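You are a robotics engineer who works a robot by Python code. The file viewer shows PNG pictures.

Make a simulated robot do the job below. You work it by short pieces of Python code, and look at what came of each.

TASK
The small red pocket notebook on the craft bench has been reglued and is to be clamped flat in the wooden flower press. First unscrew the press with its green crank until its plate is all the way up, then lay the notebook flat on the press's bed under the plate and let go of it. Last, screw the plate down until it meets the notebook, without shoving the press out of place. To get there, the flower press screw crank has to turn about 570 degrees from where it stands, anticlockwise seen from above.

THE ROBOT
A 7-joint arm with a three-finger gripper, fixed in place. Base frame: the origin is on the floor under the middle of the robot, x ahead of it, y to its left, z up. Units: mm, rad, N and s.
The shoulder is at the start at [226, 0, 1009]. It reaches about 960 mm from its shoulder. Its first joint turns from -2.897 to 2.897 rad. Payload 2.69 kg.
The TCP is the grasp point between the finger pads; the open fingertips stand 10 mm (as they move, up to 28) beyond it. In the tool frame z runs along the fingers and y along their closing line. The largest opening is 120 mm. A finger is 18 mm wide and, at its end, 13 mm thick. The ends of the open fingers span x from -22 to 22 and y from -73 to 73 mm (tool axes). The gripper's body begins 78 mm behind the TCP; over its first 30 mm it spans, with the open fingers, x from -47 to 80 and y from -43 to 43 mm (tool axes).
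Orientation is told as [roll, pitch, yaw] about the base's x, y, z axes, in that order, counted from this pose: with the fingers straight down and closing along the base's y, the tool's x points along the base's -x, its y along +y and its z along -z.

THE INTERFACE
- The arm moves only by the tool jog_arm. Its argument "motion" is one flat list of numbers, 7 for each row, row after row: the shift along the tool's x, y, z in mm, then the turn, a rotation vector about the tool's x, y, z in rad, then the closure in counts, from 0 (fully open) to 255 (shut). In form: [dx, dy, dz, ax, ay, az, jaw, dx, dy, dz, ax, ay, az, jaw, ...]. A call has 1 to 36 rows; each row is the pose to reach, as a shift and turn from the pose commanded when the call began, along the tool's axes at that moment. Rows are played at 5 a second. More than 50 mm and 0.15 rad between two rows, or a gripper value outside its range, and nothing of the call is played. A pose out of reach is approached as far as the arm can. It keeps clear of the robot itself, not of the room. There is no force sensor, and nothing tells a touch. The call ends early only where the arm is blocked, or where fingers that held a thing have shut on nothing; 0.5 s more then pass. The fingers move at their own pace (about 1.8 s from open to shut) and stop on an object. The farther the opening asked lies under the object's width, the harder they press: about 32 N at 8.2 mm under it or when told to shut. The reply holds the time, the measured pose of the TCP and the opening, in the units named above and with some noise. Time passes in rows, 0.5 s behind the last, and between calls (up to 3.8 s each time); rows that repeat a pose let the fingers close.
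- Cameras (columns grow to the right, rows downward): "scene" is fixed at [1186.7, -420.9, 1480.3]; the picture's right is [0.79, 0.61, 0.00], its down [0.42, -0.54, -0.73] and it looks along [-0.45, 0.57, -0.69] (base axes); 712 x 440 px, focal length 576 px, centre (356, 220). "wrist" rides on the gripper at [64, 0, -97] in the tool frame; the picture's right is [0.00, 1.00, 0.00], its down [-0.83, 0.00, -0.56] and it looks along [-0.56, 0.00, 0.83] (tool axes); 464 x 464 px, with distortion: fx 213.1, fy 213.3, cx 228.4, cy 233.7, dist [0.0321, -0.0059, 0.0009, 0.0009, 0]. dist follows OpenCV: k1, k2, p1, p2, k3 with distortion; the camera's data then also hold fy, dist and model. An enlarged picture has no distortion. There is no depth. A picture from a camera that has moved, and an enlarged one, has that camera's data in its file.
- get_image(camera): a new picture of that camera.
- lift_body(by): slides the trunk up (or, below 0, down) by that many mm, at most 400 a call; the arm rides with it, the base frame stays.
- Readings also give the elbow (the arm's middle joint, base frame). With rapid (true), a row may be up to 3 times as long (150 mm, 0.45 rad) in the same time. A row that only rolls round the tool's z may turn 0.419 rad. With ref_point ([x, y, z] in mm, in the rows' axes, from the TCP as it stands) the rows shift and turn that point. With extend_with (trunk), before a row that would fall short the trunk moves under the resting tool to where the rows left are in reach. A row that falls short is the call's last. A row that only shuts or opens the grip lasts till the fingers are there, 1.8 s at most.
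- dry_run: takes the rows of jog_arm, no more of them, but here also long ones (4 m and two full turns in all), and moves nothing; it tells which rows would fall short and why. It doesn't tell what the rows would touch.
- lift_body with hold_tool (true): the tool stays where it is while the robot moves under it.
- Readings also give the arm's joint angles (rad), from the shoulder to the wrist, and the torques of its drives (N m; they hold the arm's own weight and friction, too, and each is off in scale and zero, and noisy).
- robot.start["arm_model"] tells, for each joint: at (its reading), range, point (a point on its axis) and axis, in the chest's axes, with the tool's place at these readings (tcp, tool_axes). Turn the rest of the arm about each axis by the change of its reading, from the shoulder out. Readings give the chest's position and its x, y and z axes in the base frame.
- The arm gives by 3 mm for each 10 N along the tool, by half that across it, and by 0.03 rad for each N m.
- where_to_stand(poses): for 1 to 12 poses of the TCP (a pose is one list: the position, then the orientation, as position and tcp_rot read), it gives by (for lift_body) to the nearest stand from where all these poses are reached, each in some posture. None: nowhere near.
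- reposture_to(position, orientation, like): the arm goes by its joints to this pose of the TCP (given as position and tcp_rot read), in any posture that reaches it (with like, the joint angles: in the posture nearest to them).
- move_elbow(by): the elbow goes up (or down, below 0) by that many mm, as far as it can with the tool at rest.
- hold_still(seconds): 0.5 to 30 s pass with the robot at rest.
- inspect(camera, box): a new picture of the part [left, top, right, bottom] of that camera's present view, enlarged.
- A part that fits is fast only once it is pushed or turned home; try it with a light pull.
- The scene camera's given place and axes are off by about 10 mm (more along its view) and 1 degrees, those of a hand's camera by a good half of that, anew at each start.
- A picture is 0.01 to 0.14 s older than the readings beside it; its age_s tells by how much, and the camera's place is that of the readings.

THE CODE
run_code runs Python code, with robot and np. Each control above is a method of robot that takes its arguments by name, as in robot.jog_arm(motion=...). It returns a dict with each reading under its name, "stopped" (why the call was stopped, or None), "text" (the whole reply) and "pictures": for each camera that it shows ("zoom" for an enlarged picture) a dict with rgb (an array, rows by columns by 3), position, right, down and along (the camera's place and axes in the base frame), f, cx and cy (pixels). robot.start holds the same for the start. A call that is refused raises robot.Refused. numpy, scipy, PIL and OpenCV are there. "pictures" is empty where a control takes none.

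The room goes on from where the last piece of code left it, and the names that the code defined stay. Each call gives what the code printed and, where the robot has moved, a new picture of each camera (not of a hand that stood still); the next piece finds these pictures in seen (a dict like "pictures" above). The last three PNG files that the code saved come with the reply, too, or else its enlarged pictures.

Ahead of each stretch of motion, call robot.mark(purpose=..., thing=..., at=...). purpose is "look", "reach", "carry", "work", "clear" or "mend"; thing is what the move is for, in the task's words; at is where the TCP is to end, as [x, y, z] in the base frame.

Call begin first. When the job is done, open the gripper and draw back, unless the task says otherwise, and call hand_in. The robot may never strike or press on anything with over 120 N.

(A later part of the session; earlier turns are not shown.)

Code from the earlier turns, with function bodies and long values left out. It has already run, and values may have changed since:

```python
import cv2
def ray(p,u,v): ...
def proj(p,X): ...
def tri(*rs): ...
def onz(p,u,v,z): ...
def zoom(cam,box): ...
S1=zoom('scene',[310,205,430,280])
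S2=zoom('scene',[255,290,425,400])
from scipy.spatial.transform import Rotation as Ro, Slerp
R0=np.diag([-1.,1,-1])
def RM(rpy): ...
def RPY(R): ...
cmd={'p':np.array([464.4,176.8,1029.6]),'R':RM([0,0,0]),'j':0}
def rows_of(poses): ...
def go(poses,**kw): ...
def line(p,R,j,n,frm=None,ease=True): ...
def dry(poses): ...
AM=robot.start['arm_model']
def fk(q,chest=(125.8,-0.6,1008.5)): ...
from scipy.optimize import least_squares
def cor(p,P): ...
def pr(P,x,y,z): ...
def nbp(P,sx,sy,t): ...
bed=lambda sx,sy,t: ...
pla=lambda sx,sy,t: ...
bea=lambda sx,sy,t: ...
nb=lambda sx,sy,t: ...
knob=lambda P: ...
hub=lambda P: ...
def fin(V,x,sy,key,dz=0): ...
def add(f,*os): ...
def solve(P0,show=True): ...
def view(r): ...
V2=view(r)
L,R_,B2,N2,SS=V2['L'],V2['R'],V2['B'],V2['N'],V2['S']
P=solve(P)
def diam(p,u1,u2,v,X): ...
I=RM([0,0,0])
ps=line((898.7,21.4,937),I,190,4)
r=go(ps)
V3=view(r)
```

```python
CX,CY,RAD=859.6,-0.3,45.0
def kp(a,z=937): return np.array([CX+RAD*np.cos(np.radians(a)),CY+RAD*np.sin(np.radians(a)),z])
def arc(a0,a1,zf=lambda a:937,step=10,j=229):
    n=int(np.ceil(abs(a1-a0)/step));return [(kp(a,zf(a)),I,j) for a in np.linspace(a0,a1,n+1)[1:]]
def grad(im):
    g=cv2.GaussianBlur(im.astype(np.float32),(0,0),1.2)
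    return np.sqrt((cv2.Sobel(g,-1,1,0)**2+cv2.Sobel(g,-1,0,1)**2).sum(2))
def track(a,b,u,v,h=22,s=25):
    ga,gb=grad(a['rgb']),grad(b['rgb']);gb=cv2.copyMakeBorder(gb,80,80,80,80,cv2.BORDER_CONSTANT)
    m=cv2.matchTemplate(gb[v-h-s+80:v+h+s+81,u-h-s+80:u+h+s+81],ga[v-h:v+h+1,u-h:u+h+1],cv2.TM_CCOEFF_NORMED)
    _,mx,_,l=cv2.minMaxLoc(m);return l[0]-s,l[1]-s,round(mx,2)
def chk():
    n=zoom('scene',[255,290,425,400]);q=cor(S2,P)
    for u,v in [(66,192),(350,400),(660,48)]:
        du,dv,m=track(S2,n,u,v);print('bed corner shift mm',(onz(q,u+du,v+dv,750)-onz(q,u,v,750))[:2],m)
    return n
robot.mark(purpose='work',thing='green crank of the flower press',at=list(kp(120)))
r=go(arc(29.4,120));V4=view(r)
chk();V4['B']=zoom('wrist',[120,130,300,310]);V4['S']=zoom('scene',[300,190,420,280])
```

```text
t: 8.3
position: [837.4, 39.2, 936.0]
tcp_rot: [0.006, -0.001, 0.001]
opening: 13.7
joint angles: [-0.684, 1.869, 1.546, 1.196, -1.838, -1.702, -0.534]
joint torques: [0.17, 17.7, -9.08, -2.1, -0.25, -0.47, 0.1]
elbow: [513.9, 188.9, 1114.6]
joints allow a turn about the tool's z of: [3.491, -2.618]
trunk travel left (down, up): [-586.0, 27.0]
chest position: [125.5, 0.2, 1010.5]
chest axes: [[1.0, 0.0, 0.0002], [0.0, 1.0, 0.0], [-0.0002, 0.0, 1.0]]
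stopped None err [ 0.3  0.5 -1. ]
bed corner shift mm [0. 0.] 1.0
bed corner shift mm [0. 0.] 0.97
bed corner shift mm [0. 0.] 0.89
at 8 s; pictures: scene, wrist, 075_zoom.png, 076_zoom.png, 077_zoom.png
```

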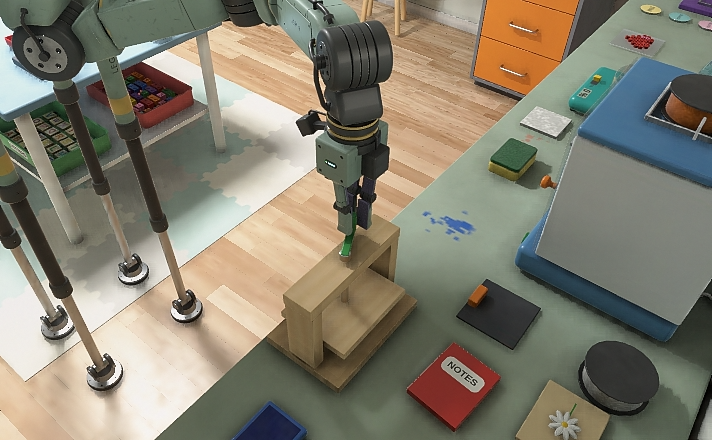

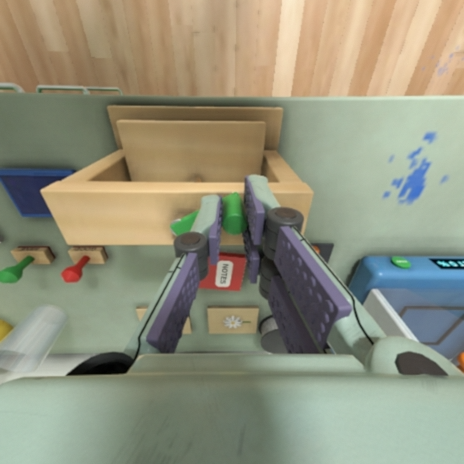

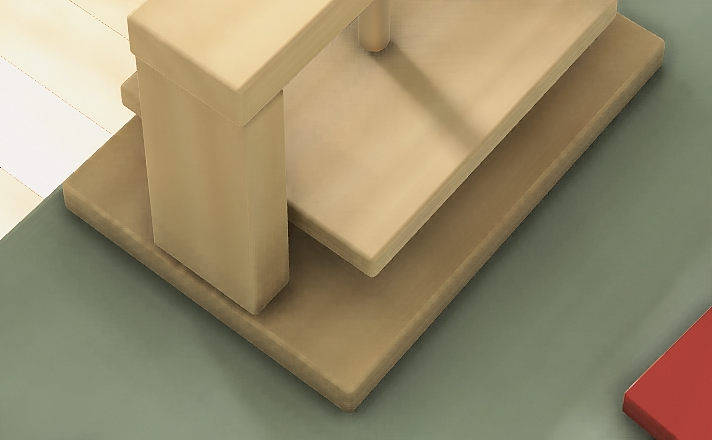

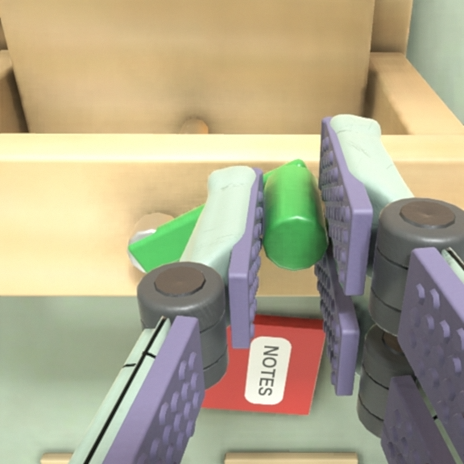

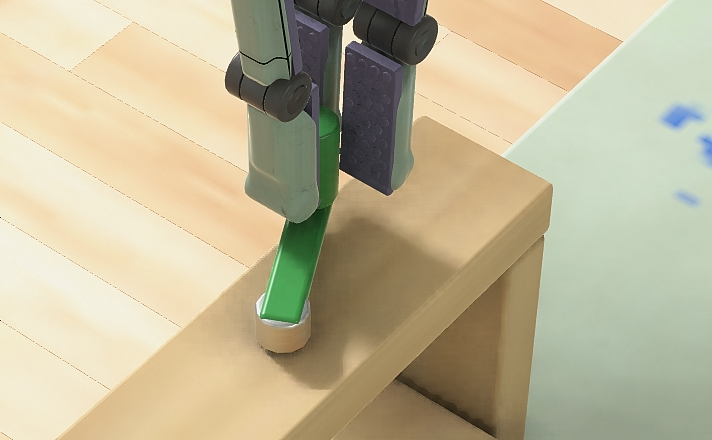

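```python
def plate_rise(n,guess):
    q=cor(S2,P);X=pla(1,-1,1)(P);b=proj(q,X);g=proj(q,X+[0,0,guess])-b
    sh=dict(n);sh['rgb']=cv2.warpAffine(n['rgb'],np.float32([[1,0,-g[0]],[0,1,-g[1]]]),n['rgb'].shape[1::-1])
    du,dv,m=track(S2,sh,372,272,h=20,s=12);k=(proj(q,X+[0,0,guess+1])-b-g)[1]
    print('plate rise %.1f (match %.2f, %.2f px/mm)'%(guess+dv/k,m,k));return guess+dv/k
plate_rise(zoom('scene',[255,290,425,400]),3.5)
robot.mark(purpose='work',thing='green crank of the flower press',at=list(kp(590)))
r=go(arc(120,480,step=12));r=go(arc(480,590,step=11));V5=view(r)
plate_rise(chk(),22);V5['B']=zoom('wrist',[160,130,340,310]);V5['S']=zoom('scene',[280,200,400,290])
```

```text
plate rise 4.1 (match 0.98, -1.63 px/mm)
t: 14.7
position: [836.9, 38.4, 937.3]
tcp_rot: [-0.001, -0.004, 0.0]
opening: 13.7
joint angles: [-0.691, 1.885, 1.56, 1.206, -1.859, -1.688, -0.536]
joint torques: [-0.37, 19.39, -10.17, -2.97, -0.03, -0.71, 0.06]
elbow: [513.1, 192.2, 1120.2]
joints allow a turn about the tool's z of: [3.491, -2.618]
trunk travel left (down, up): [-586.0, 27.0]
chest position: [124.5, -0.0, 1007.5]
chest axes: [[1.0, 0.0, -0.0003], [0.0, 1.0, 0.0001], [0.0003, -0.0001, 1.0]]
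stopped None err [-0.2 -0.3  0.3]
t: 17.1
position: [830.2, -34.9, 939.0]
tcp_rot: [0.002, 0.0, 0.002]
opening: 13.8
joint angles: [-0.588, 1.892, 1.56, 1.239, -1.871, -1.684, -0.672]
joint torques: [2.47, 17.29, -9.85, -2.33, -0.2, 0.48, 0.13]
elbow: [530.2, 157.9, 1121.3]
joints allow a turn about the tool's z of: [3.665, -2.443]
trunk travel left (down, up): [-586.0, 27.0]
chest position: [126.3, -0.4, 1008.0]
chest axes: [[1.0, 0.0, 0.0002], [0.0, 1.0, -0.0003], [-0.0002, 0.0003, 1.0]]
stopped None err [-0.5 -0.1  2. ]
bed corner shift mm [0. 0.] 1.0
bed corner shift mm [0. 0.] 0.96
bed corner shift mm [0. 0.] 0.94
plate rise 25.6 (match 0.88, -1.69 px/mm)
at 17 s; pictures: scene, wrist, 084_zoom.png, 085_zoom.png, 086_zoom.png
```

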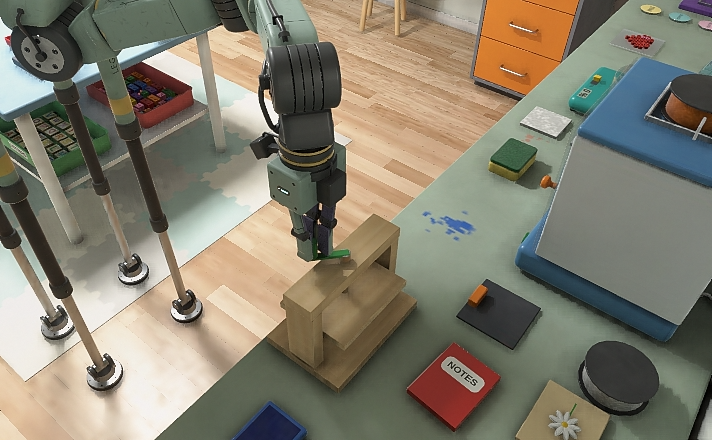

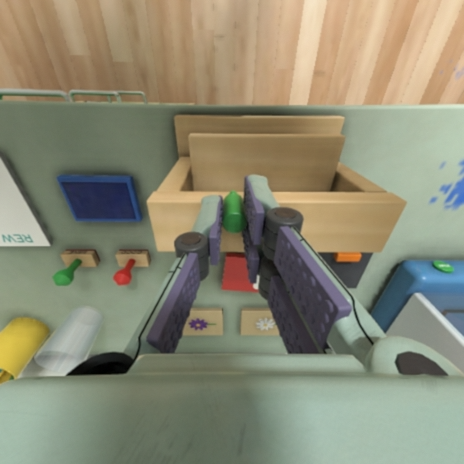

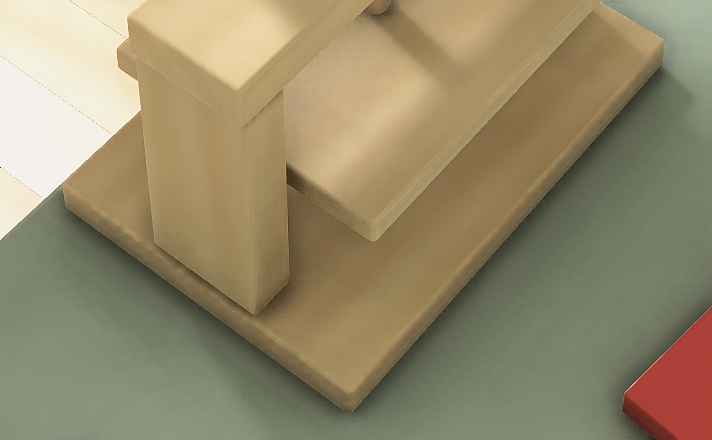

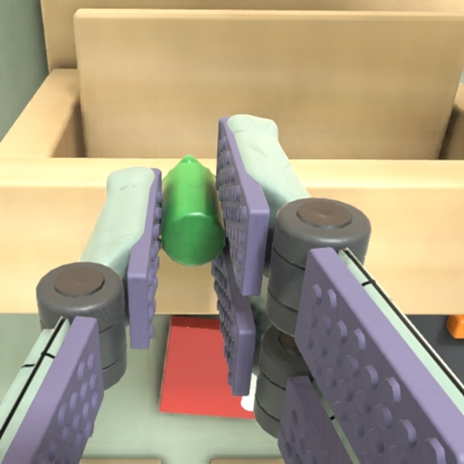

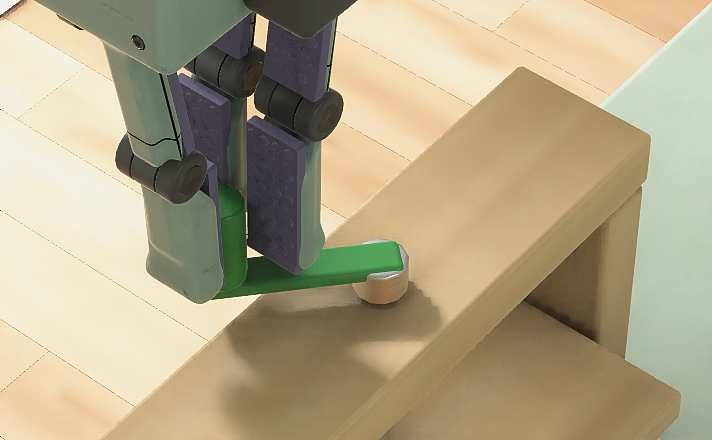

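```python
robot.mark(purpose='work',thing='green crank of the flower press',at=list(kp(603)))
r=go(arc(590,603,step=5));V6=view(r)
plate_rise(chk(),26);V6['B']=zoom('wrist',[160,130,340,310]);V6['S']=zoom('scene',[280,200,400,290])
p=r['position'];print('tcp angle',np.degrees(np.arctan2(p[1]-CY,p[0]-CX))%360+360)
```

```text
t: 18.1
position: [838.9, -40.2, 938.4]
tcp_rot: [0.002, 0.001, 0.002]
opening: 13.9
joint angles: [-0.55, 1.887, 1.566, 1.185, -1.862, -1.695, -0.654]
joint torques: [1.34, 19.35, -11.09, -3.02, -0.03, 0.63, 0.14]
elbow: [538.2, 149.4, 1122.0]
joints allow a turn about the tool's z of: [3.665, -2.443]
trunk travel left (down, up): [-586.0, 27.0]
chest position: [126.6, -0.5, 1007.8]
chest axes: [[1.0, 0.0, -0.0001], [0.0, 1.0, -0.0001], [0.0001, 0.0001, 1.0]]
stopped None err [-0.3  0.2  1.4]
bed corner shift mm [0. 0.] 1.0
bed corner shift mm [0. 0.] 0.98
bed corner shift mm [0. 0.] 0.95
plate rise 26.0 (match 0.89, -1.70 px/mm)
tcp angle 602.5798514266553
at 18 s; pictures: scene, wrist, 091_zoom.png, 092_zoom.png, 093_zoom.png
```

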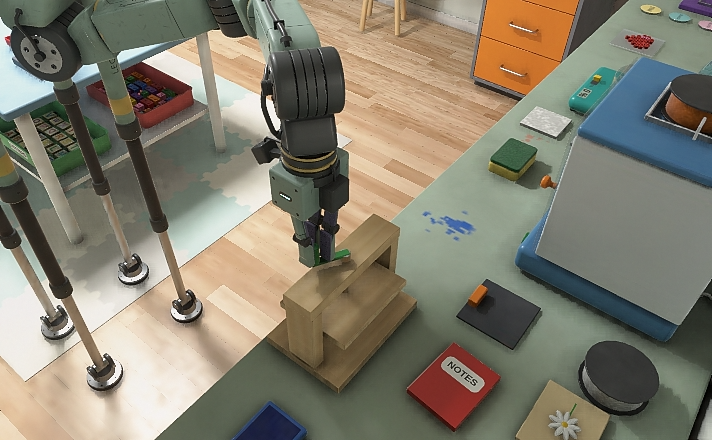

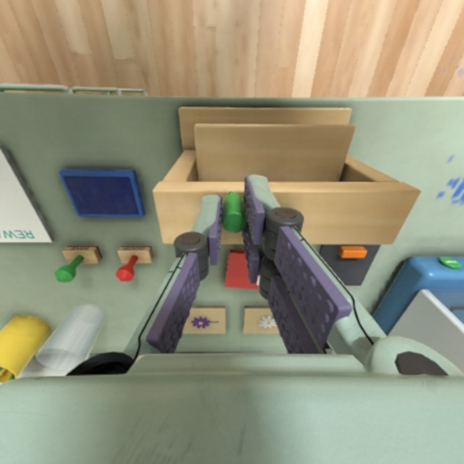

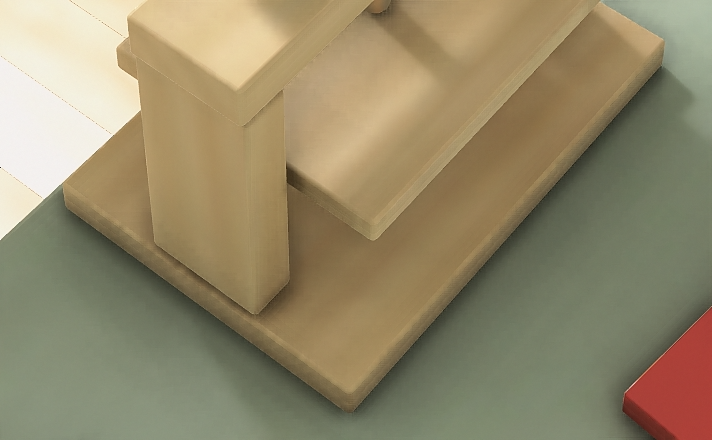

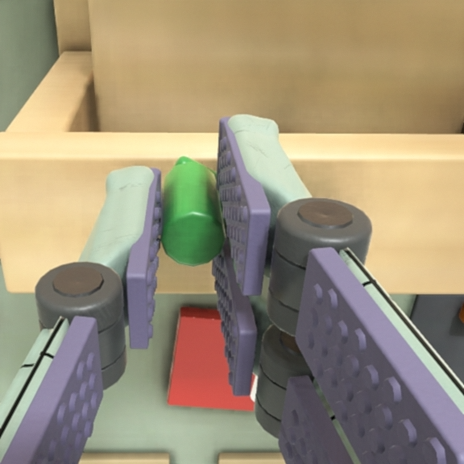

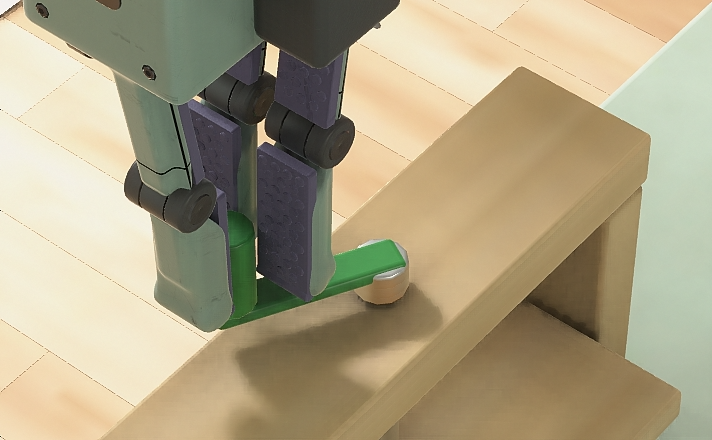

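```python
def crank_angle(n):
    # direction of the green arm, from the scene picture, on the plane of its top
    q=cor(n,P);im=n['rgb'].astype(int);m=(im[...,1]>im[...,0]+35)&(im[...,1]>im[...,2]+35)
    best=[]
    for a in np.arange(0,360,.25):
        d=np.array([np.cos(np.radians(a)),np.sin(np.radians(a)),0]);t=np.array([-d[1],d[0],0])
        X=np.array([[P['px'],P['py'],z]+d*s+t*w for s in (12,32) for w in (-5.2,5.2) for z in (896,901)])
        uv=np.array([proj(q,x) for x in X]);k=np.zeros(m.shape,np.uint8)
        cv2.fillConvexPoly(k,cv2.convexHull((uv*16).astype(np.int32)),1,shift=4)
        best.append((m[k>0].mean() if k.any() else 0,a))
    b=np.array(best);w=np.clip(b[:,0]-.8*b[:,0].max(),0,None);return np.degrees(np.angle((w*np.exp(1j*np.radians(b[:,1]))).sum()))%360
print([round(crank_angle(s),1) for s in (S1,V4['S'],V5['S'],V6['S'])])
robot.mark(purpose='work',thing='green crank of the flower press',at=list(kp(608)))
r=go(arc(603,608,step=2.5));V7=view(r)
plate_rise(chk(),26);V7['B']=zoom('wrist',[160,130,340,310]);V7['S']=zoom('scene',[280,200,400,290])
p=r['position'];print('tcp angle',np.degrees(np.arctan2(p[1]-CY,p[0]-CX))%360,crank_angle(V7['S']))
```

```text
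[np.float64(31.3), np.float64(118.7), np.float64(230.6), np.float64(251.1)]
t: 18.6
position: [842.6, -42.7, 938.9]
tcp_rot: [0.0, 0.001, 0.002]
opening: 13.6
joint angles: [-0.538, 1.883, 1.567, 1.164, -1.859, -1.696, -0.648]
joint torques: [0.45, 19.41, -9.72, -3.45, 0.3, 0.29, 0.14]
elbow: [540.7, 144.7, 1118.1]
joints allow a turn about the tool's z of: [3.665, -2.443]
trunk travel left (down, up): [-586.0, 27.0]
chest position: [126.5, -0.6, 1007.9]
chest axes: [[1.0, 0.0, 0.0], [0.0, 1.0, 0.0001], [0.0, -0.0001, 1.0]]
stopped None err [-0.1 -0.7  1.9]
bed corner shift mm [0. 0.] 1.0
bed corner shift mm [0. 0.] 0.98
bed corner shift mm [0. 0.] 0.95
plate rise 26.0 (match 0.88, -1.70 px/mm)
tcp angle 248.152008589348 258.27685628933756
at 19 s; pictures: scene, wrist, 098_zoom.png, 099_zoom.png, 100_zoom.png
```

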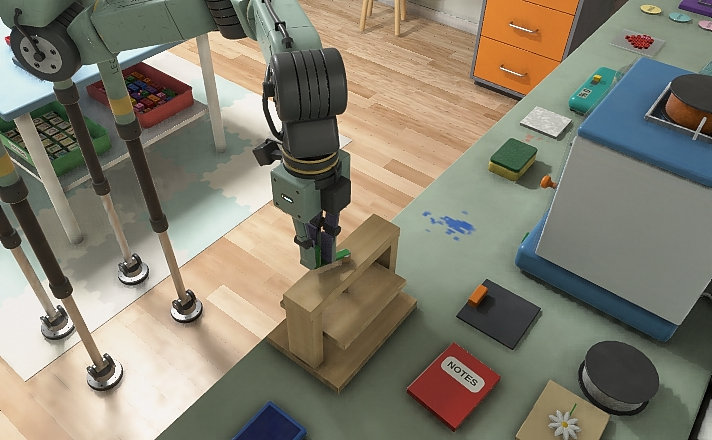

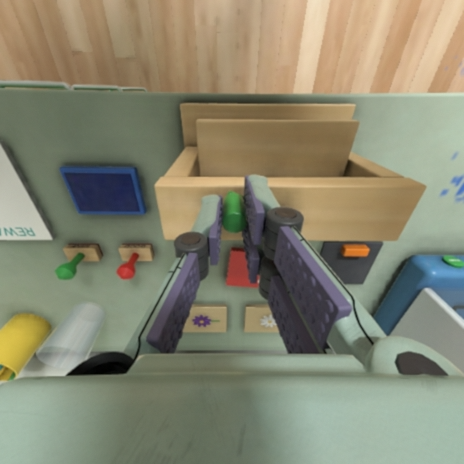

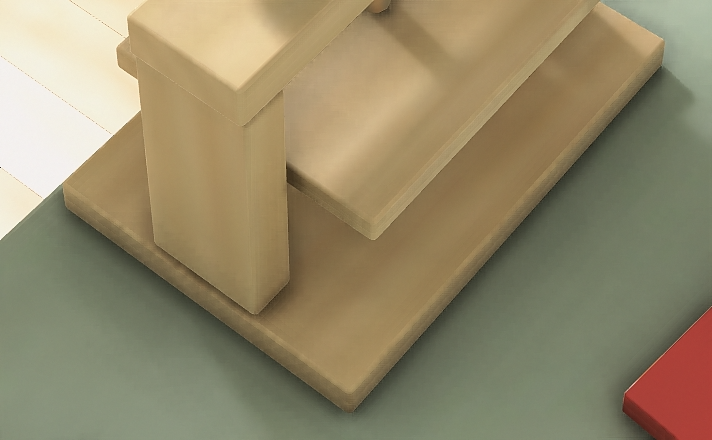

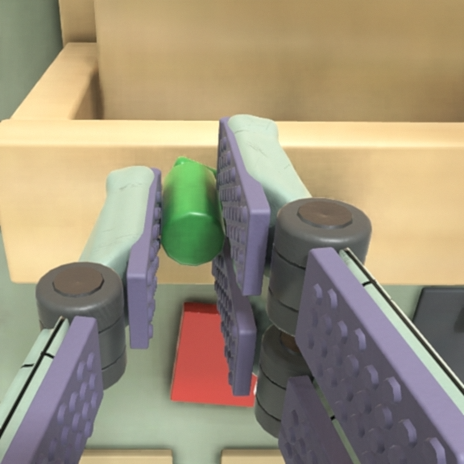

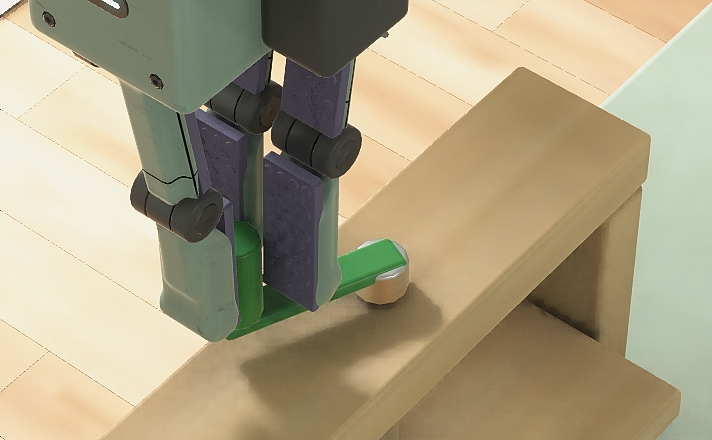

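```python
from scipy.ndimage import map_coordinates
def edge(p,a,b,half=6):
    a=np.array(a,float);b=np.array(b,float);d=(b-a)/np.linalg.norm(b-a);n=np.array([-d[1],d[0]])
    im=p['rgb'].astype(float);g=(im[...,0]-im[...,1])/(im.sum(2)+1)
    t=np.arange(-half,half+.01,.25);pts=a+np.linspace(0,1,60)[:,None,None]*(b-a)+t[None,:,None]*n
    pf=map_coordinates(g,[pts[...,1],pts[...,0]],order=1).mean(0);pf=(pf-pf[:4].mean())/(pf[-4:].mean()-pf[:4].mean())
    i=np.argmax(pf>.5);return t[i-1]+.25*(.5-pf[i-1])/(pf[i]-pf[i-1])
for V in (V5,V6,V7): print(edge(V['S'],(634,365),(672,386)), edge(V['S'],(612,112),(644,130)))
q=cor(V7['S'],P);X=pla(1,1,1)(P)+[0,0,26];print(proj(q,X),proj(q,X+[0,0,1])-proj(q,X))
```

```text
0.5798440243755817 1.6266644472144307
-0.6388797448372927 1.6316077778530194
-1.0942550453758366 1.6564717921151086
[681.7 390.7] [ 0.3 -2.1]
at 19 s; pictures: none, as the robot has not moved
```

```python
robot.mark(purpose='work',thing='green crank of the flower press',at=list(kp(615)))
r=go(arc(608,615,step=2.5));V8=view(r)
chk();V8['B']=zoom('wrist',[160,130,340,310]);V8['S']=zoom('scene',[280,200,400,290])
p=r['position'];print('tcp angle',np.degrees(np.arctan2(p[1]-CY,p[0]-CX))%360)
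for V in (V7,V8): print(edge(V['S'],(634,365),(672,386)), edge(V['S'],(612,112),(644,130)))
```

```text
t: 19.5
position: [848.1, -44.0, 939.2]
tcp_rot: [0.0, 0.001, 0.0]
opening: 13.6
joint angles: [-0.515, 1.878, 1.571, 1.127, -1.852, -1.702, -0.632]
joint torques: [-0.64, 18.07, -8.49, -3.04, 0.54, 0.39, 0.13]
elbow: [542.7, 135.6, 1117.9]
joints allow a turn about the tool's z of: [3.665, -2.443]
trunk travel left (down, up): [-586.0, 27.0]
chest position: [126.3, -0.7, 1007.9]
chest axes: [[1.0, 0.0, 0.0003], [0.0, 1.0, 0.0001], [-0.0003, -0.0001, 1.0]]
stopped None err [ 0.1 -0.2  2.2]
bed corner shift mm [0. 0.] 1.0
bed corner shift mm [0. 0.] 0.98
bed corner shift mm [0. 0.] 0.92
tcp angle 255.25643716352926
-1.0942550453758366 1.6564717921151086
-1.8015592603460062 1.6237902742076635
at 20 s; pictures: scene, wrist, 105_zoom.png, 106_zoom.png, 107_zoom.png
```

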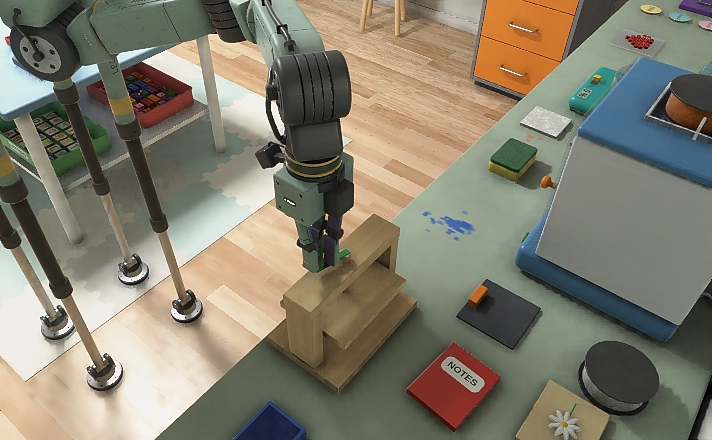

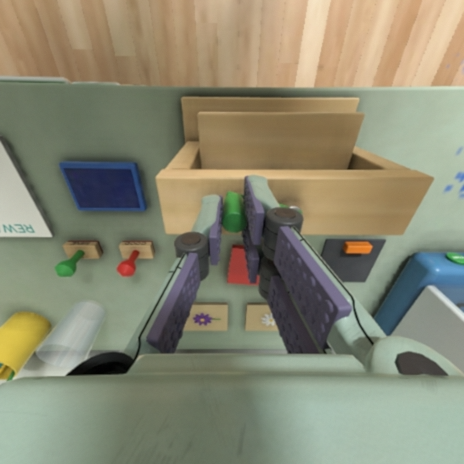

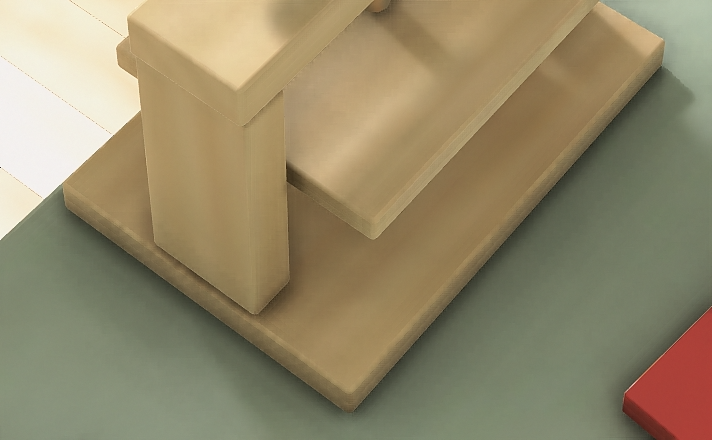

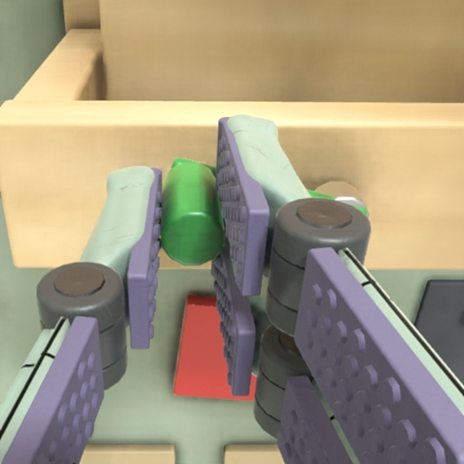

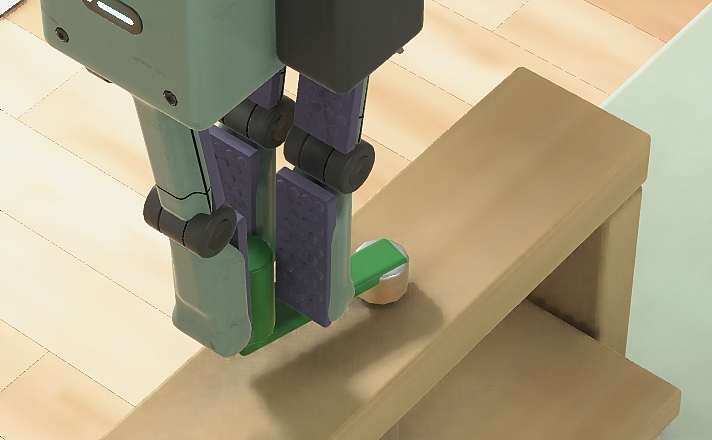

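```python
ang=615;prev=edge(V8['S'],(635,362),(673,383),8);b0=edge(V8['S'],(612,112),(644,130))
robot.mark(purpose='work',thing='green crank of the flower press',at=list(kp(640)))
import io,contextlib
for i in range(8):
    with contextlib.redirect_stdout(io.StringIO()): r=go(arc(ang,ang+7,step=3.5))
    ang+=7;s=zoom('scene',[280,200,400,290]);e=edge(s,(635,362),(673,383),8);b=edge(s,(612,112),(644,130))
    err=np.array(r['position'])-cmd['p'];t=np.array([-np.sin(np.radians(ang)),np.cos(np.radians(ang)),0])
    print(ang,'plate px %.2f'%(prev-e),'beam %.2f'%(b-b0),'lag %.1f'%(-err@t),r['tcp_rot'],r['opening'],r['joint torques'],r['stopped'])
    if prev-e<.42 or abs(b-b0)>.4 or -err@t>1.2 or r['stopped'] or abs(r['tcp_rot'][1])>.012: break
    prev=e
V9=view(r);plate_rise(chk(),27);V9['B']=zoom('wrist',[160,130,340,310]);V9['S']=zoom('scene',[280,200,400,290])
```

```text
622 plate px 0.57 beam -0.03 lag 0.1 [0.0, 0.001, 0.002] 13.6 [0.43, 18.49, -8.35, -2.85, 0.47, 0.43, 0.07] None
629 plate px 0.56 beam -0.03 lag -0.2 [0.0, 0.001, 0.004] 14.1 [0.04, 18.95, -8.22, -3.24, 0.61, 0.49, 0.16] None
636 plate px 0.73 beam -1.47 lag 1.5 [0.001, 0.006, 0.001] 14.1 [0.73, 17.7, -7.32, -3.58, 1.07, 1.87, 0.12] None
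bed corner shift mm [-0.   0.6] 0.96
bed corner shift mm [0.3 0.2] 0.95
bed corner shift mm [0. 0.] 0.89
plate rise 26.4 (match 0.88, -1.70 px/mm)
at 22 s; pictures: scene, wrist, 117_zoom.png, 118_zoom.png, 119_zoom.png
```

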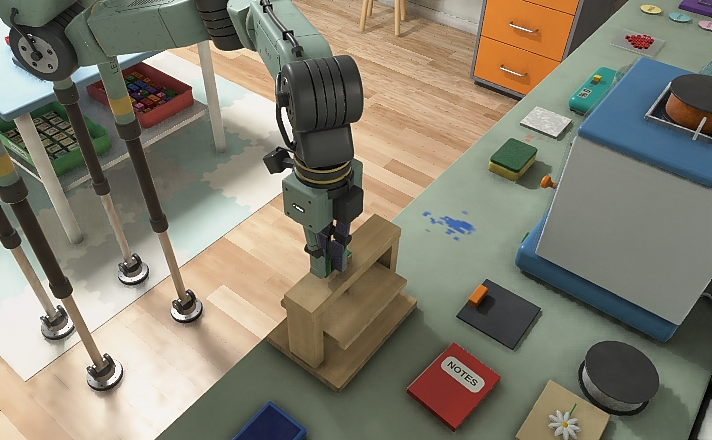

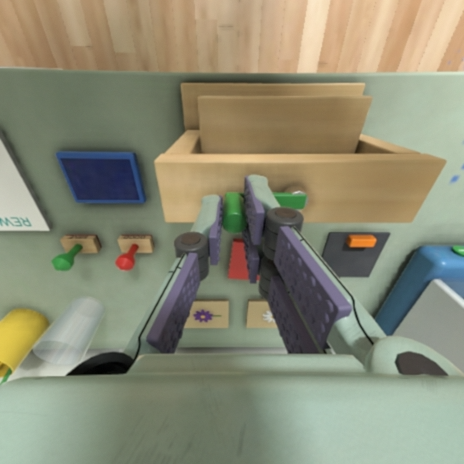

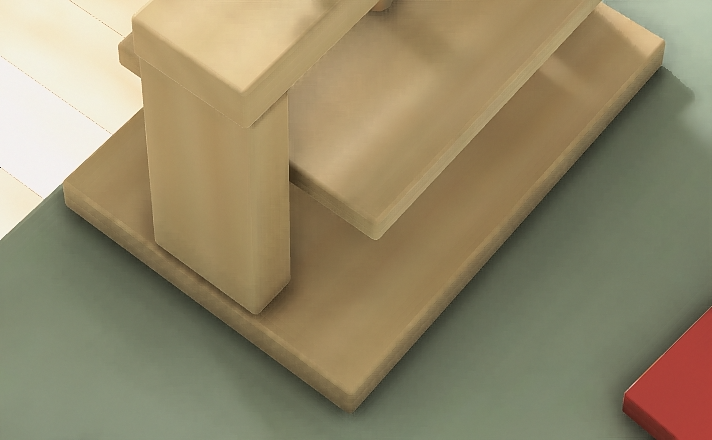

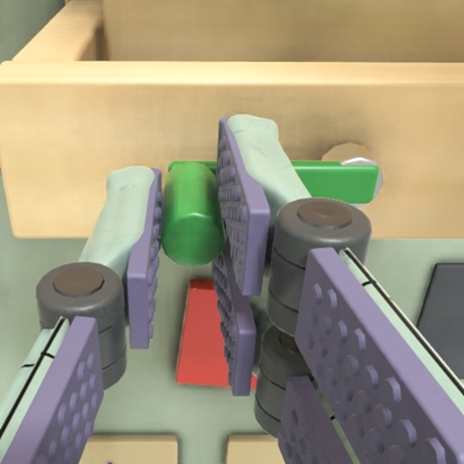

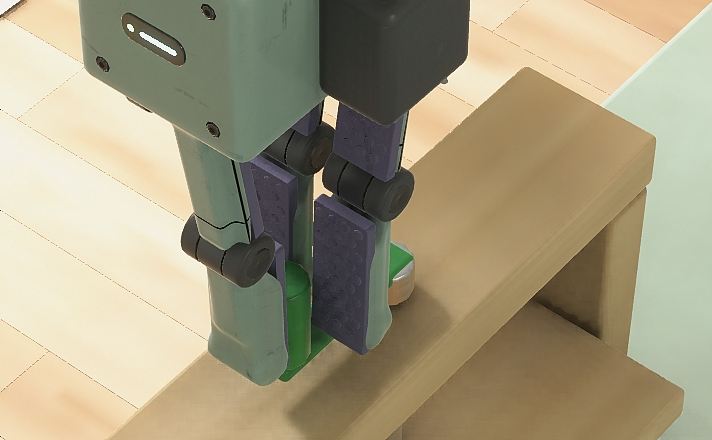

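```python
QR=np.array(AM['range'])
def ik(p,R,q0,chest=(126,0,1008),w=0.02):
    def f(q):
        a,b,_,_=fk(q,chest);return np.r_[(a-p)/10,Ro.from_matrix(b.T@R).as_rotvec()*30,w*(q-q0)]
    q0=np.array(q0,float);s=least_squares(f,np.clip(q0,QR[:,0]+1e-3,QR[:,1]-1e-3),bounds=(QR[:,0],QR[:,1]));return s.x,np.linalg.norm(s.fun[:6])
def HR(th,yaw=0,roll=0): return Ro.from_euler('z',yaw).as_matrix()@Ro.from_euler('y',-np.radians(th)).as_matrix()@R0@Ro.from_euler('z',np.radians(roll)).as_matrix()
def pick_pose(th,u=1,clear=.7,ext=15.2):
    R=HR(th,P['nyaw'],180);ux=np.array([np.cos(P['nyaw']),np.sin(P['nyaw']),0])
    corner=np.array([P['nx'],P['ny'],P['zb']+clear])+ux*(-P['nhx']+u)
    return corner-R@[-22,0,ext],R
np.set_printoptions(precision=2,suppress=True)
print(r['joint angles'])
for th in (20,21,22,24,26,28):
    p,R=pick_pose(th);wr=p-R[:,2]*235.4;print(th,p,'wrist',wr,np.linalg.norm(wr-[226,0,1008]))
    for q0 in ([-.15,1.6,1.57,.5,-1.6,-1.2,2.9],[-.15,1.6,1.57,.5,1.5,1.2,0],[.2,1.6,-1.57,.5,1.6,-1.2,-2.8]):
        print('   ',*ik(p,R,q0))
for th in (21,24):
    p,R=pick_pose(th)
    dry([((860,-45,985),I,0),((950,0,1000),HR(th,0,90),0),((1030,15,950),R,0),(p,R,0)])
```

```text
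[-0.461, 1.866, 1.58, 1.028, -1.834, -1.721, -0.585]
20 [1025.55   15.14  761.94] wrist [945.5   23.76 983.15] 720.3241108777889
    [-0.29  1.55  1.64  0.52 -1.57 -1.16  3.  ] 0.5471248498130543
    [-0.22  1.55  1.63  0.38  1.55  1.18 -0.05] 5.963253474060816e-06
    [ 0.16  1.55 -1.65  0.38  1.52 -1.19 -2.78] 1.671358644633644e-05
21 [1025.17   15.18  762.21] wrist [941.3   24.22 981.97] 716.1788749583541
    [-0.3   1.55  1.64  0.53 -1.57 -1.15  3.  ] 0.23944195003082605
    [-0.27  1.55  1.64  0.48  1.56  1.16 -0.11] 1.1746876152357763e-05
    [ 0.21  1.56 -1.67  0.48  1.51 -1.18 -2.73] 5.0324178049198135e-06
22 [1024.79   15.22  762.47] wrist [937.11  24.67 980.73] 712.0602697450128
    [-0.31  1.55  1.62  0.55 -1.55 -1.14  2.99] 7.974178058825399e-06
    [-0.31  1.55  1.64  0.55  1.57  1.14 -0.15] 1.8754990281448826e-05
    [ 0.24  1.56 -1.68  0.55  1.49 -1.16 -2.69] 1.3175749742645322e-05
24 [1024.     15.31  762.97] wrist [928.81  25.56 978.02] 703.90989328152
    [-0.37  1.55  1.64  0.66 -1.52 -1.1   2.93] 1.702074196238789e-05
    [-0.37  1.55  1.65  0.66  1.6   1.1  -0.21] 2.604419090921243e-05
    [ 0.29  1.57 -1.69  0.66  1.46 -1.13 -2.61] 2.1828349111999805e-05
26 [1023.2    15.39  763.44] wrist [920.6   26.45 975.02] 695.887071007633
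    [-0.41  1.55  1.65  0.75 -1.5  -1.06  2.88] 2.226111779363061e-05
    [-0.41  1.56  1.66  0.75  1.63  1.06 -0.26] 3.0462693403099466e-05
    [ 0.33  1.57 -1.7   0.75  1.42 -1.09 -2.55] 2.6993228047648776e-05
28 [1022.38   15.48  763.88] wrist [912.51  27.32 971.73] 688.0062088201425
    [-0.45  1.55  1.65  0.82 -1.47 -1.03  2.83] 2.6052139506941932e-05
    [-0.45  1.56  1.67  0.82  1.66  1.02 -0.31] 3.385352285506809e-05
    [ 0.37  1.58 -1.71  0.82  1.38 -1.06 -2.5 ] 3.086617048332742e-05
would fall short: row 3, 4 (row 3: the arm is stretched; short by 72.0 mm and 3.438 rad; another posture of the arm reaches the last pose; with extend_with the robot looks for a place from which the rows are in reach)
would fall short: row 3 (row 3: the arm is stretched; short by 69.0 mm and 3.281 rad; another posture of the arm reaches the last pose; with extend_with the robot looks for a place from which the rows are in reach)
at 22 s; pictures: scene, wrist
```

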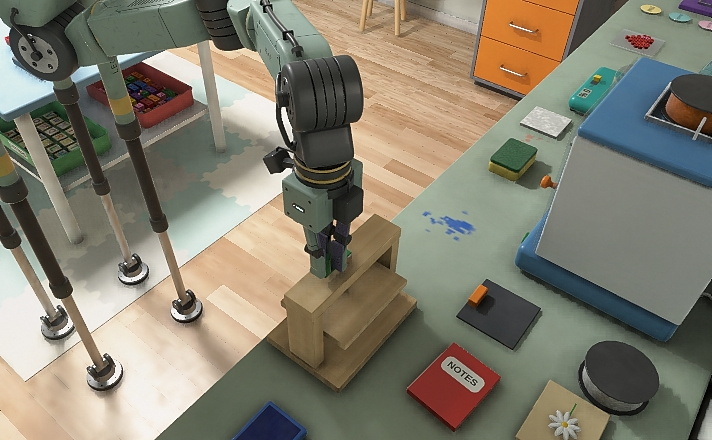

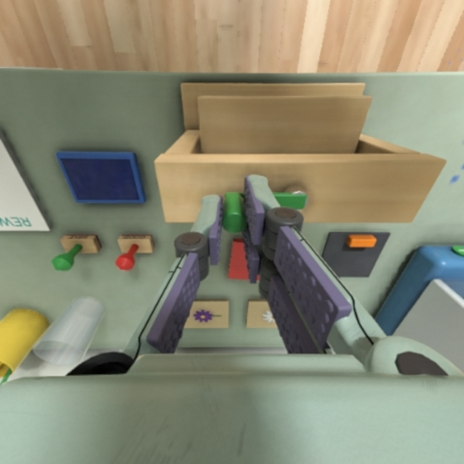

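```python
from scipy.interpolate import PchipInterpolator
def path(keys,mm=38,rad=.14):
    # keys: x,y,z,lean,yaw,roll,jaw ; smooth path, resampled to the row limits
    K=np.array(keys,float)
    cost=lambda a,b:max(np.linalg.norm(a[:3]-b[:3])/mm,Ro.from_matrix(HR(*a[3:6]).T@HR(*b[3:6])).magnitude()/rad)
    t=np.r_[0,np.cumsum([cost(a,b)+1e-6 for a,b in zip(K,K[1:])])];f=PchipInterpolator(t,K)
    tt=np.linspace(0,t[-1],400);Q=f(tt);s=np.r_[0,np.cumsum([cost(a,b)+1e-9 for a,b in zip(Q,Q[1:])])]
    n=int(np.ceil(s[-1]+1));w=np.ones(n);w[0]=w[-1]=.5
    Q=f(np.interp(np.cumsum(w)/w.sum()*s[-1],s,tt))
    return [(q[:3],HR(*q[3:6]),int(round(q[6]))) for q in Q]
def quiet_dry(ps):
    r=robot.dry_run(motion=rows_of(ps));print(r['text'])
ny=P['nyaw'];k0=kp(631)
for th in (22,23,24):
    p,R=pick_pose(th);pre=p-R[:,2]*50
    ps=[(k0,I,185)]+path([[*k0,0,0,0,185],[k0[0],k0[1],975,0,0,8,170],[910,-15,985,14,ny/2,85,60],[975,10,925,26,ny,155,0],[*pre,th+1,ny,180,0]])
    print(th,len(ps),max(np.linalg.norm(a-b[:,2]*235.4-[226,0,1008]) for a,b,_ in ps));quiet_dry(ps+[(p,R,0)])
```

```text
22 27 689.4683992886683
would fall short: row 26 (row 26: the arm is stretched; short by 26.0 mm and 4.503 rad; another posture of the arm reaches the last pose; with extend_with the robot looks for a place from which the rows are in reach)
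23 26 684.5158908943841
would fall short: row 25 (row 25: the arm is stretched; short by 27.0 mm and 4.416 rad; another posture of the arm reaches the last pose; with extend_with the robot looks for a place from which the rows are in reach)
24 26 679.5965529588298
would fall short: row 25 (row 25: the arm is stretched; short by 27.0 mm and 4.398 rad; another posture of the arm reaches the last pose; with extend_with the robot looks for a place from which the rows are in reach)
at 22 s; pictures: scene, wrist
```

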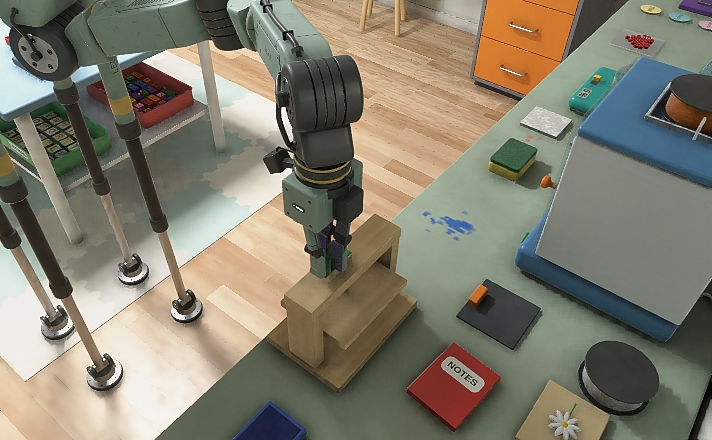

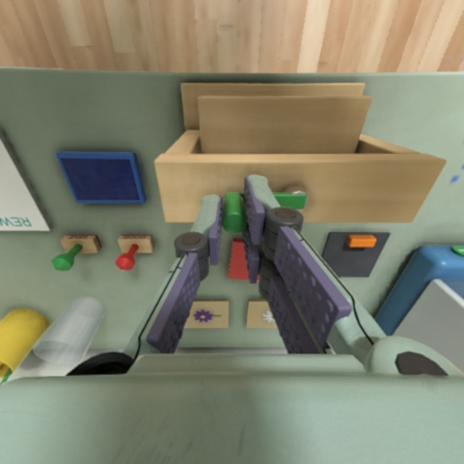

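```python
def rows_of(poses):
    out=[];pv=np.zeros(3)
    for p,R,j in poses:
        v=Ro.from_matrix(cmd['R'].T@R).as_rotvec();n=np.linalg.norm(v)
        if n>1e-6:
            v2=v*(n-2*np.pi)/n
            if np.linalg.norm(v2-pv)<np.linalg.norm(v-pv): v=v2
        pv=v;out+=list(cmd['R'].T@(np.array(p)-cmd['p']))+list(v)+[float(j)]
    return [float(x) for x in out]
for th in (21,22,23,24):
    p,R=pick_pose(th);pre=p-R[:,2]*50
    ps=[(k0,I,185)]+path([[*k0,0,0,0,185],[k0[0],k0[1],975,0,0,8,170],[910,-15,985,14,ny/2,85,60],[975,10,925,26,ny,155,0],[*pre,th+1,ny,180,0]])
    print(th,len(ps));quiet_dry(ps+[(p,R,0)])
for a,b,j in ps: print(a,j)
```

```text
21 27
would fall short: row 28 (row 28: joint 7 at its end (1 is at the shoulder); short by 4.0 mm and 0.0 rad; another posture of the arm reaches the last pose; with extend_with the robot looks for a place from which the rows are in reach)
22 27
every row is in reach
23 26
every row is in reach
24 26
every row is in reach
[860.39 -45.29 937.  ] 185
[860.39 -45.29 956.  ] 179
[860.5  -45.21 975.92] 165
[861.97 -44.21 978.19] 152
[864.89 -42.24 980.04] 140
[869.01 -39.5  981.52] 128
[874.05 -36.2  982.68] 116
[879.78 -32.52 983.54] 105
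[885.97 -28.63 984.17] 95
[892.42 -24.71 984.6 ] 85
[898.92 -20.92 984.85] 75
[905.25 -17.43 984.97] 67
[911.21 -14.41 984.97] 58
[917.19 -11.59 983.91] 50
[923.42  -8.81 981.4 ] 41
[929.91  -6.06 977.5 ] 32
[936.67  -3.33 972.23] 24
[943.71  -0.63 965.59] 17
[951.04   2.05 957.59] 10
[958.68   4.71 948.2 ] 5
[966.61   7.35 937.42] 1
[974.84   9.95 925.24] 0
[983.58  12.46 901.07] 0
[992.1   14.66 864.36] 0
[999.85  16.55 827.21] 0
[1003.78   17.48  808.65] 0
at 22 s; pictures: scene, wrist
```

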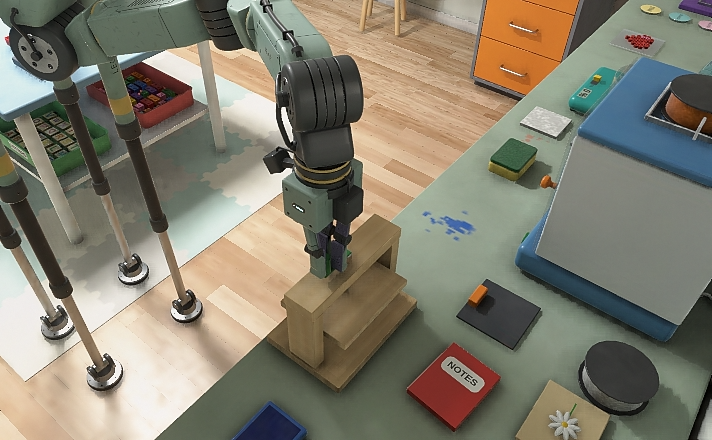

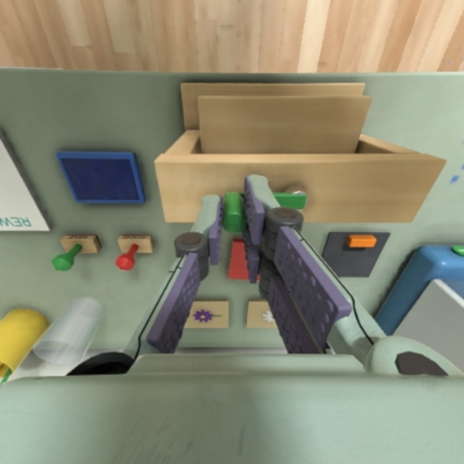

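```python
def boxpts(x,y,z,s=8):
    g=np.meshgrid(*[np.linspace(a,b,max(2,int((b-a)/s)+1)) for a,b in (x,y,z)]);return np.stack([a.ravel() for a in g],1)
def ext_of(w): return np.interp(w,[0,42,70,90,107,120],[27,28.2,26,21.8,16,10])
def hand(w):
    e=ext_of(w);h=w/2
    return {'body':boxpts((-47,47),(-43,43),(-150,-78)),'cam':boxpts((47,95),(-22,22),(-135,-84)),'wrist':boxpts((-45,45),(-48,48),(-280,-150)),
     'f1':np.r_[boxpts((-9,9),(-h-13,-h),(e-50,e),4),boxpts((-11,11),(-h-21,-h),(e-62,e-42),4)],'f2':np.r_[boxpts((-22,22),(h,h+13),(e-50,e),4),boxpts((-24,24),(h,h+21),(e-62,e-42),4)],
     'prox':boxpts((-23,23),(-h-20,h+20),(-78,e-60),5)}
def world(rise=27.3,ka=270):
    x,y=P['px'],P['py'];kx,ky=x+45*np.cos(np.radians(ka)),y+45*np.sin(np.radians(ka))
    return {'bench':((770,1400),(-900,900),(700,P['zb'])),'bed':((x-70,x+70),(y-100,y+100),(P['zb'],P['zbed'])),'plate':((x-60,x+60),(y-75,y+75),(P['zpl']-12+rise,P['zpl']+rise)),
     'beam':((x-25,x+25),(y-100,y+100),(868,889)),'postL':((x-25,x+25),(y+80,y+100),(750,889)),'postR':((x-25,x+25),(y-100,y-80),(750,889)),'hub':((x-8,x+8),(y-50,y+8),(820,903)),'knob':((kx-8,kx+8),(ky-8,ky+8),(895,931))}
def clear(ps,extra=None,top=5,**kw):
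    out={}
    for i,(p,R,j) in enumerate(ps):
        H=hand(120*(1-j/255))
        if extra is not None: H['nb']=extra
        for hn,pts in H.items():
            X=pts@R.T+p
            for wn,b in world(**kw).items():
                b=np.array(b);d=np.maximum(b[:,0]-X,X-b[:,1]);d=(np.linalg.norm(np.clip(d,0,None),axis=1)+np.minimum(d.max(1),0)).min()
                if d<out.get((hn,wn),(1e9,))[0]: out[(hn,wn)]=(round(float(d),1),i)
    o=sorted(out.items(),key=lambda kv:kv[1])[:top];print(o);return o[0][1][0]
p,R=pick_pose(23);pre=p-R[:,2]*50
ps=path([[*k0,0,0,0,185],[k0[0],k0[1],975,0,0,8,170],[910,-15,985,14,ny/2,85,60],[978,10,925,26,ny,155,0],[*pre,24,ny,180,0]])
c=clear(ps[1:])
if c>8:
    robot.mark(purpose='clear',thing='green crank of the flower press',at=list(k0))
    go([(k0,I,185)])
    robot.mark(purpose='reach',thing='red pocket notebook',at=list(p))
    r=go(ps);V10=view(r);chk();V10['S']=zoom('scene',[340,260,560,440])
```

```text
[(('f2', 'knob'), (20.3, 0)), (('f1', 'knob'), (20.4, 9)), (('body', 'beam'), (26.8, 23)), (('wrist', 'knob'), (32.1, 23)), (('body', 'knob'), (35.9, 22))]
t: 22.7
position: [861.7, -47.0, 936.2]
tcp_rot: [0.001, -0.002, -0.001]
opening: 32.6
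joint angles: [-0.475, 1.866, 1.576, 1.058, -1.829, -1.707, -0.599]
joint torques: [-0.4, 20.48, -9.33, -2.12, 0.2, 0.17, 0.05]
elbow: [546.2, 122.8, 1112.9]
joints allow a turn about the tool's z of: [3.491, -2.443]
trunk travel left (down, up): [-586.0, 27.0]
chest position: [126.6, -0.6, 1007.8]
chest axes: [[1.0, 0.0, -0.0002], [0.0, 1.0, 0.0], [0.0002, 0.0, 1.0]]
stopped None err [ 1.31 -1.71 -0.8 ]
t: 28.1
position: [1006.6, 18.7, 810.4]
tcp_rot: [0.001, 0.417, 3.037]
opening: 117.3
joint angles: [-0.459, 1.606, 1.592, 0.834, -1.496, -1.176, 2.848]
joint torques: [-0.43, 22.7, -8.69, -0.75, 0.38, 0.91, 0.01]
elbow: [561.5, 129.4, 1020.1]
joints allow a turn about the tool's z of: [0.0, -5.934]
trunk travel left (down, up): [-586.0, 27.0]
chest position: [126.4, -0.5, 1008.4]
chest axes: [[1.0, 0.0, 0.0001], [0.0, 1.0, -0.0001], [-0.0001, 0.0001, 1.0]]
stopped None err [1.63 1.34 1.65]
bed corner shift mm [0. 0.] 0.99
bed corner shift mm [0.27 0.22] 0.91
bed corner shift mm [-7.83  0.2 ] 0.54
at 28 s; pictures: scene, wrist, 137_zoom.png, 138_zoom.png
```

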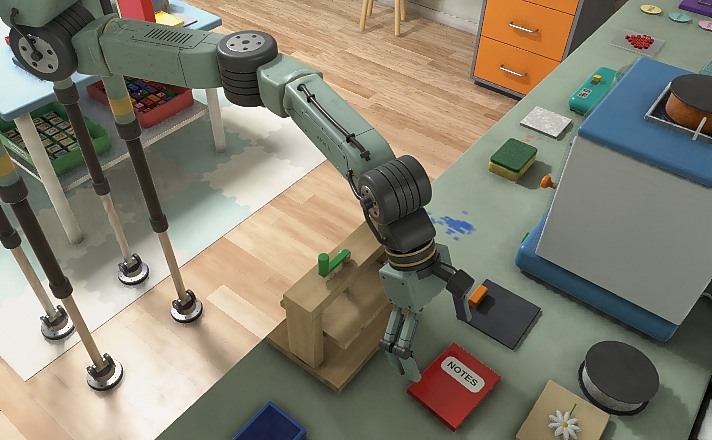

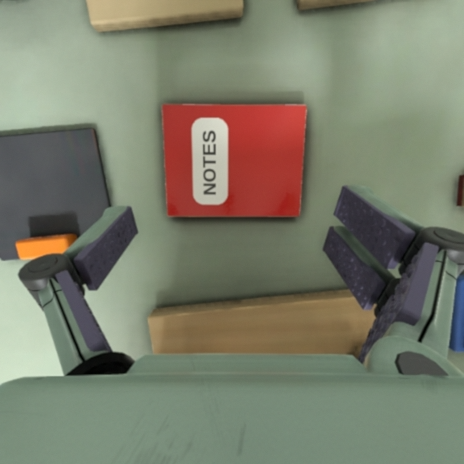

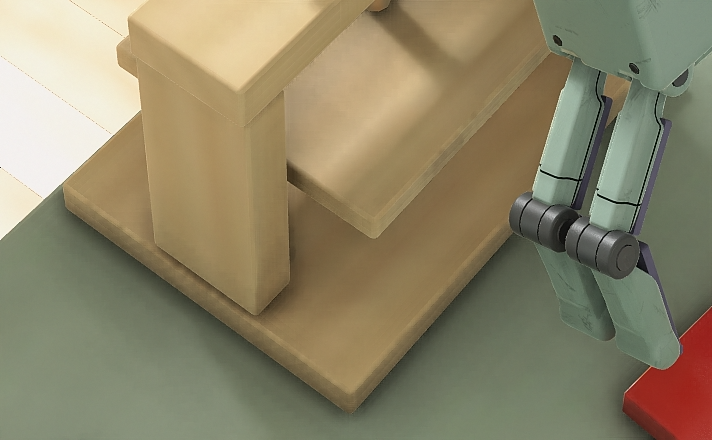

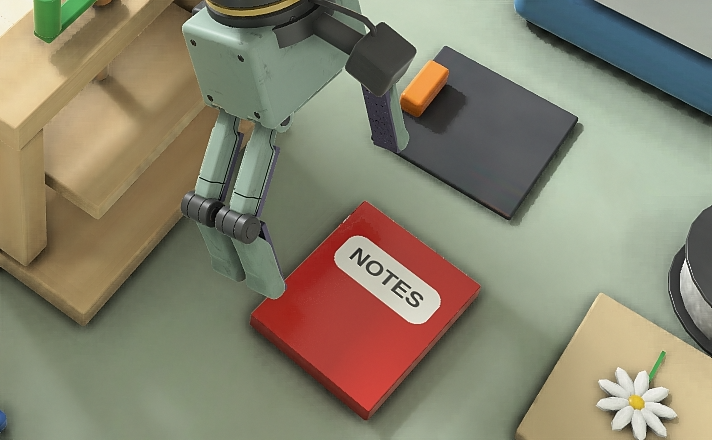

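```python
V10['N']=zoom('wrist',[150,80,320,240]);V10['B']=zoom('wrist',[90,190,250,350]);V10['S']=zoom('scene',[390,330,510,435])
for k,f in dict(nl=nb(-1,-1,1),nr=nb(-1,1,1),fl=nb(1,-1,1),fr=nb(1,1,1)).items(): print(k,proj(cor(V10['N'],P),f(P)),proj(cor(V10['S'],P),f(P)))
for k,f in dict(t=bed(1,1,1),b=bed(1,1,0)).items(): print(k,proj(cor(V10['B'],P),f(P)))
```

```text
nl [400.46 387.48] [176.56 245.33]
nr [ 41.24 385.32] [373.12  50.52]
fl [418.25  89.87] [377.64 412.53]
fr [28.58 85.27] [569.86 196.25]
t [159.47 373.39]
b [175.67 349.19]
at 28 s; pictures: 140_zoom.png, 141_zoom.png, 142_zoom.png
```

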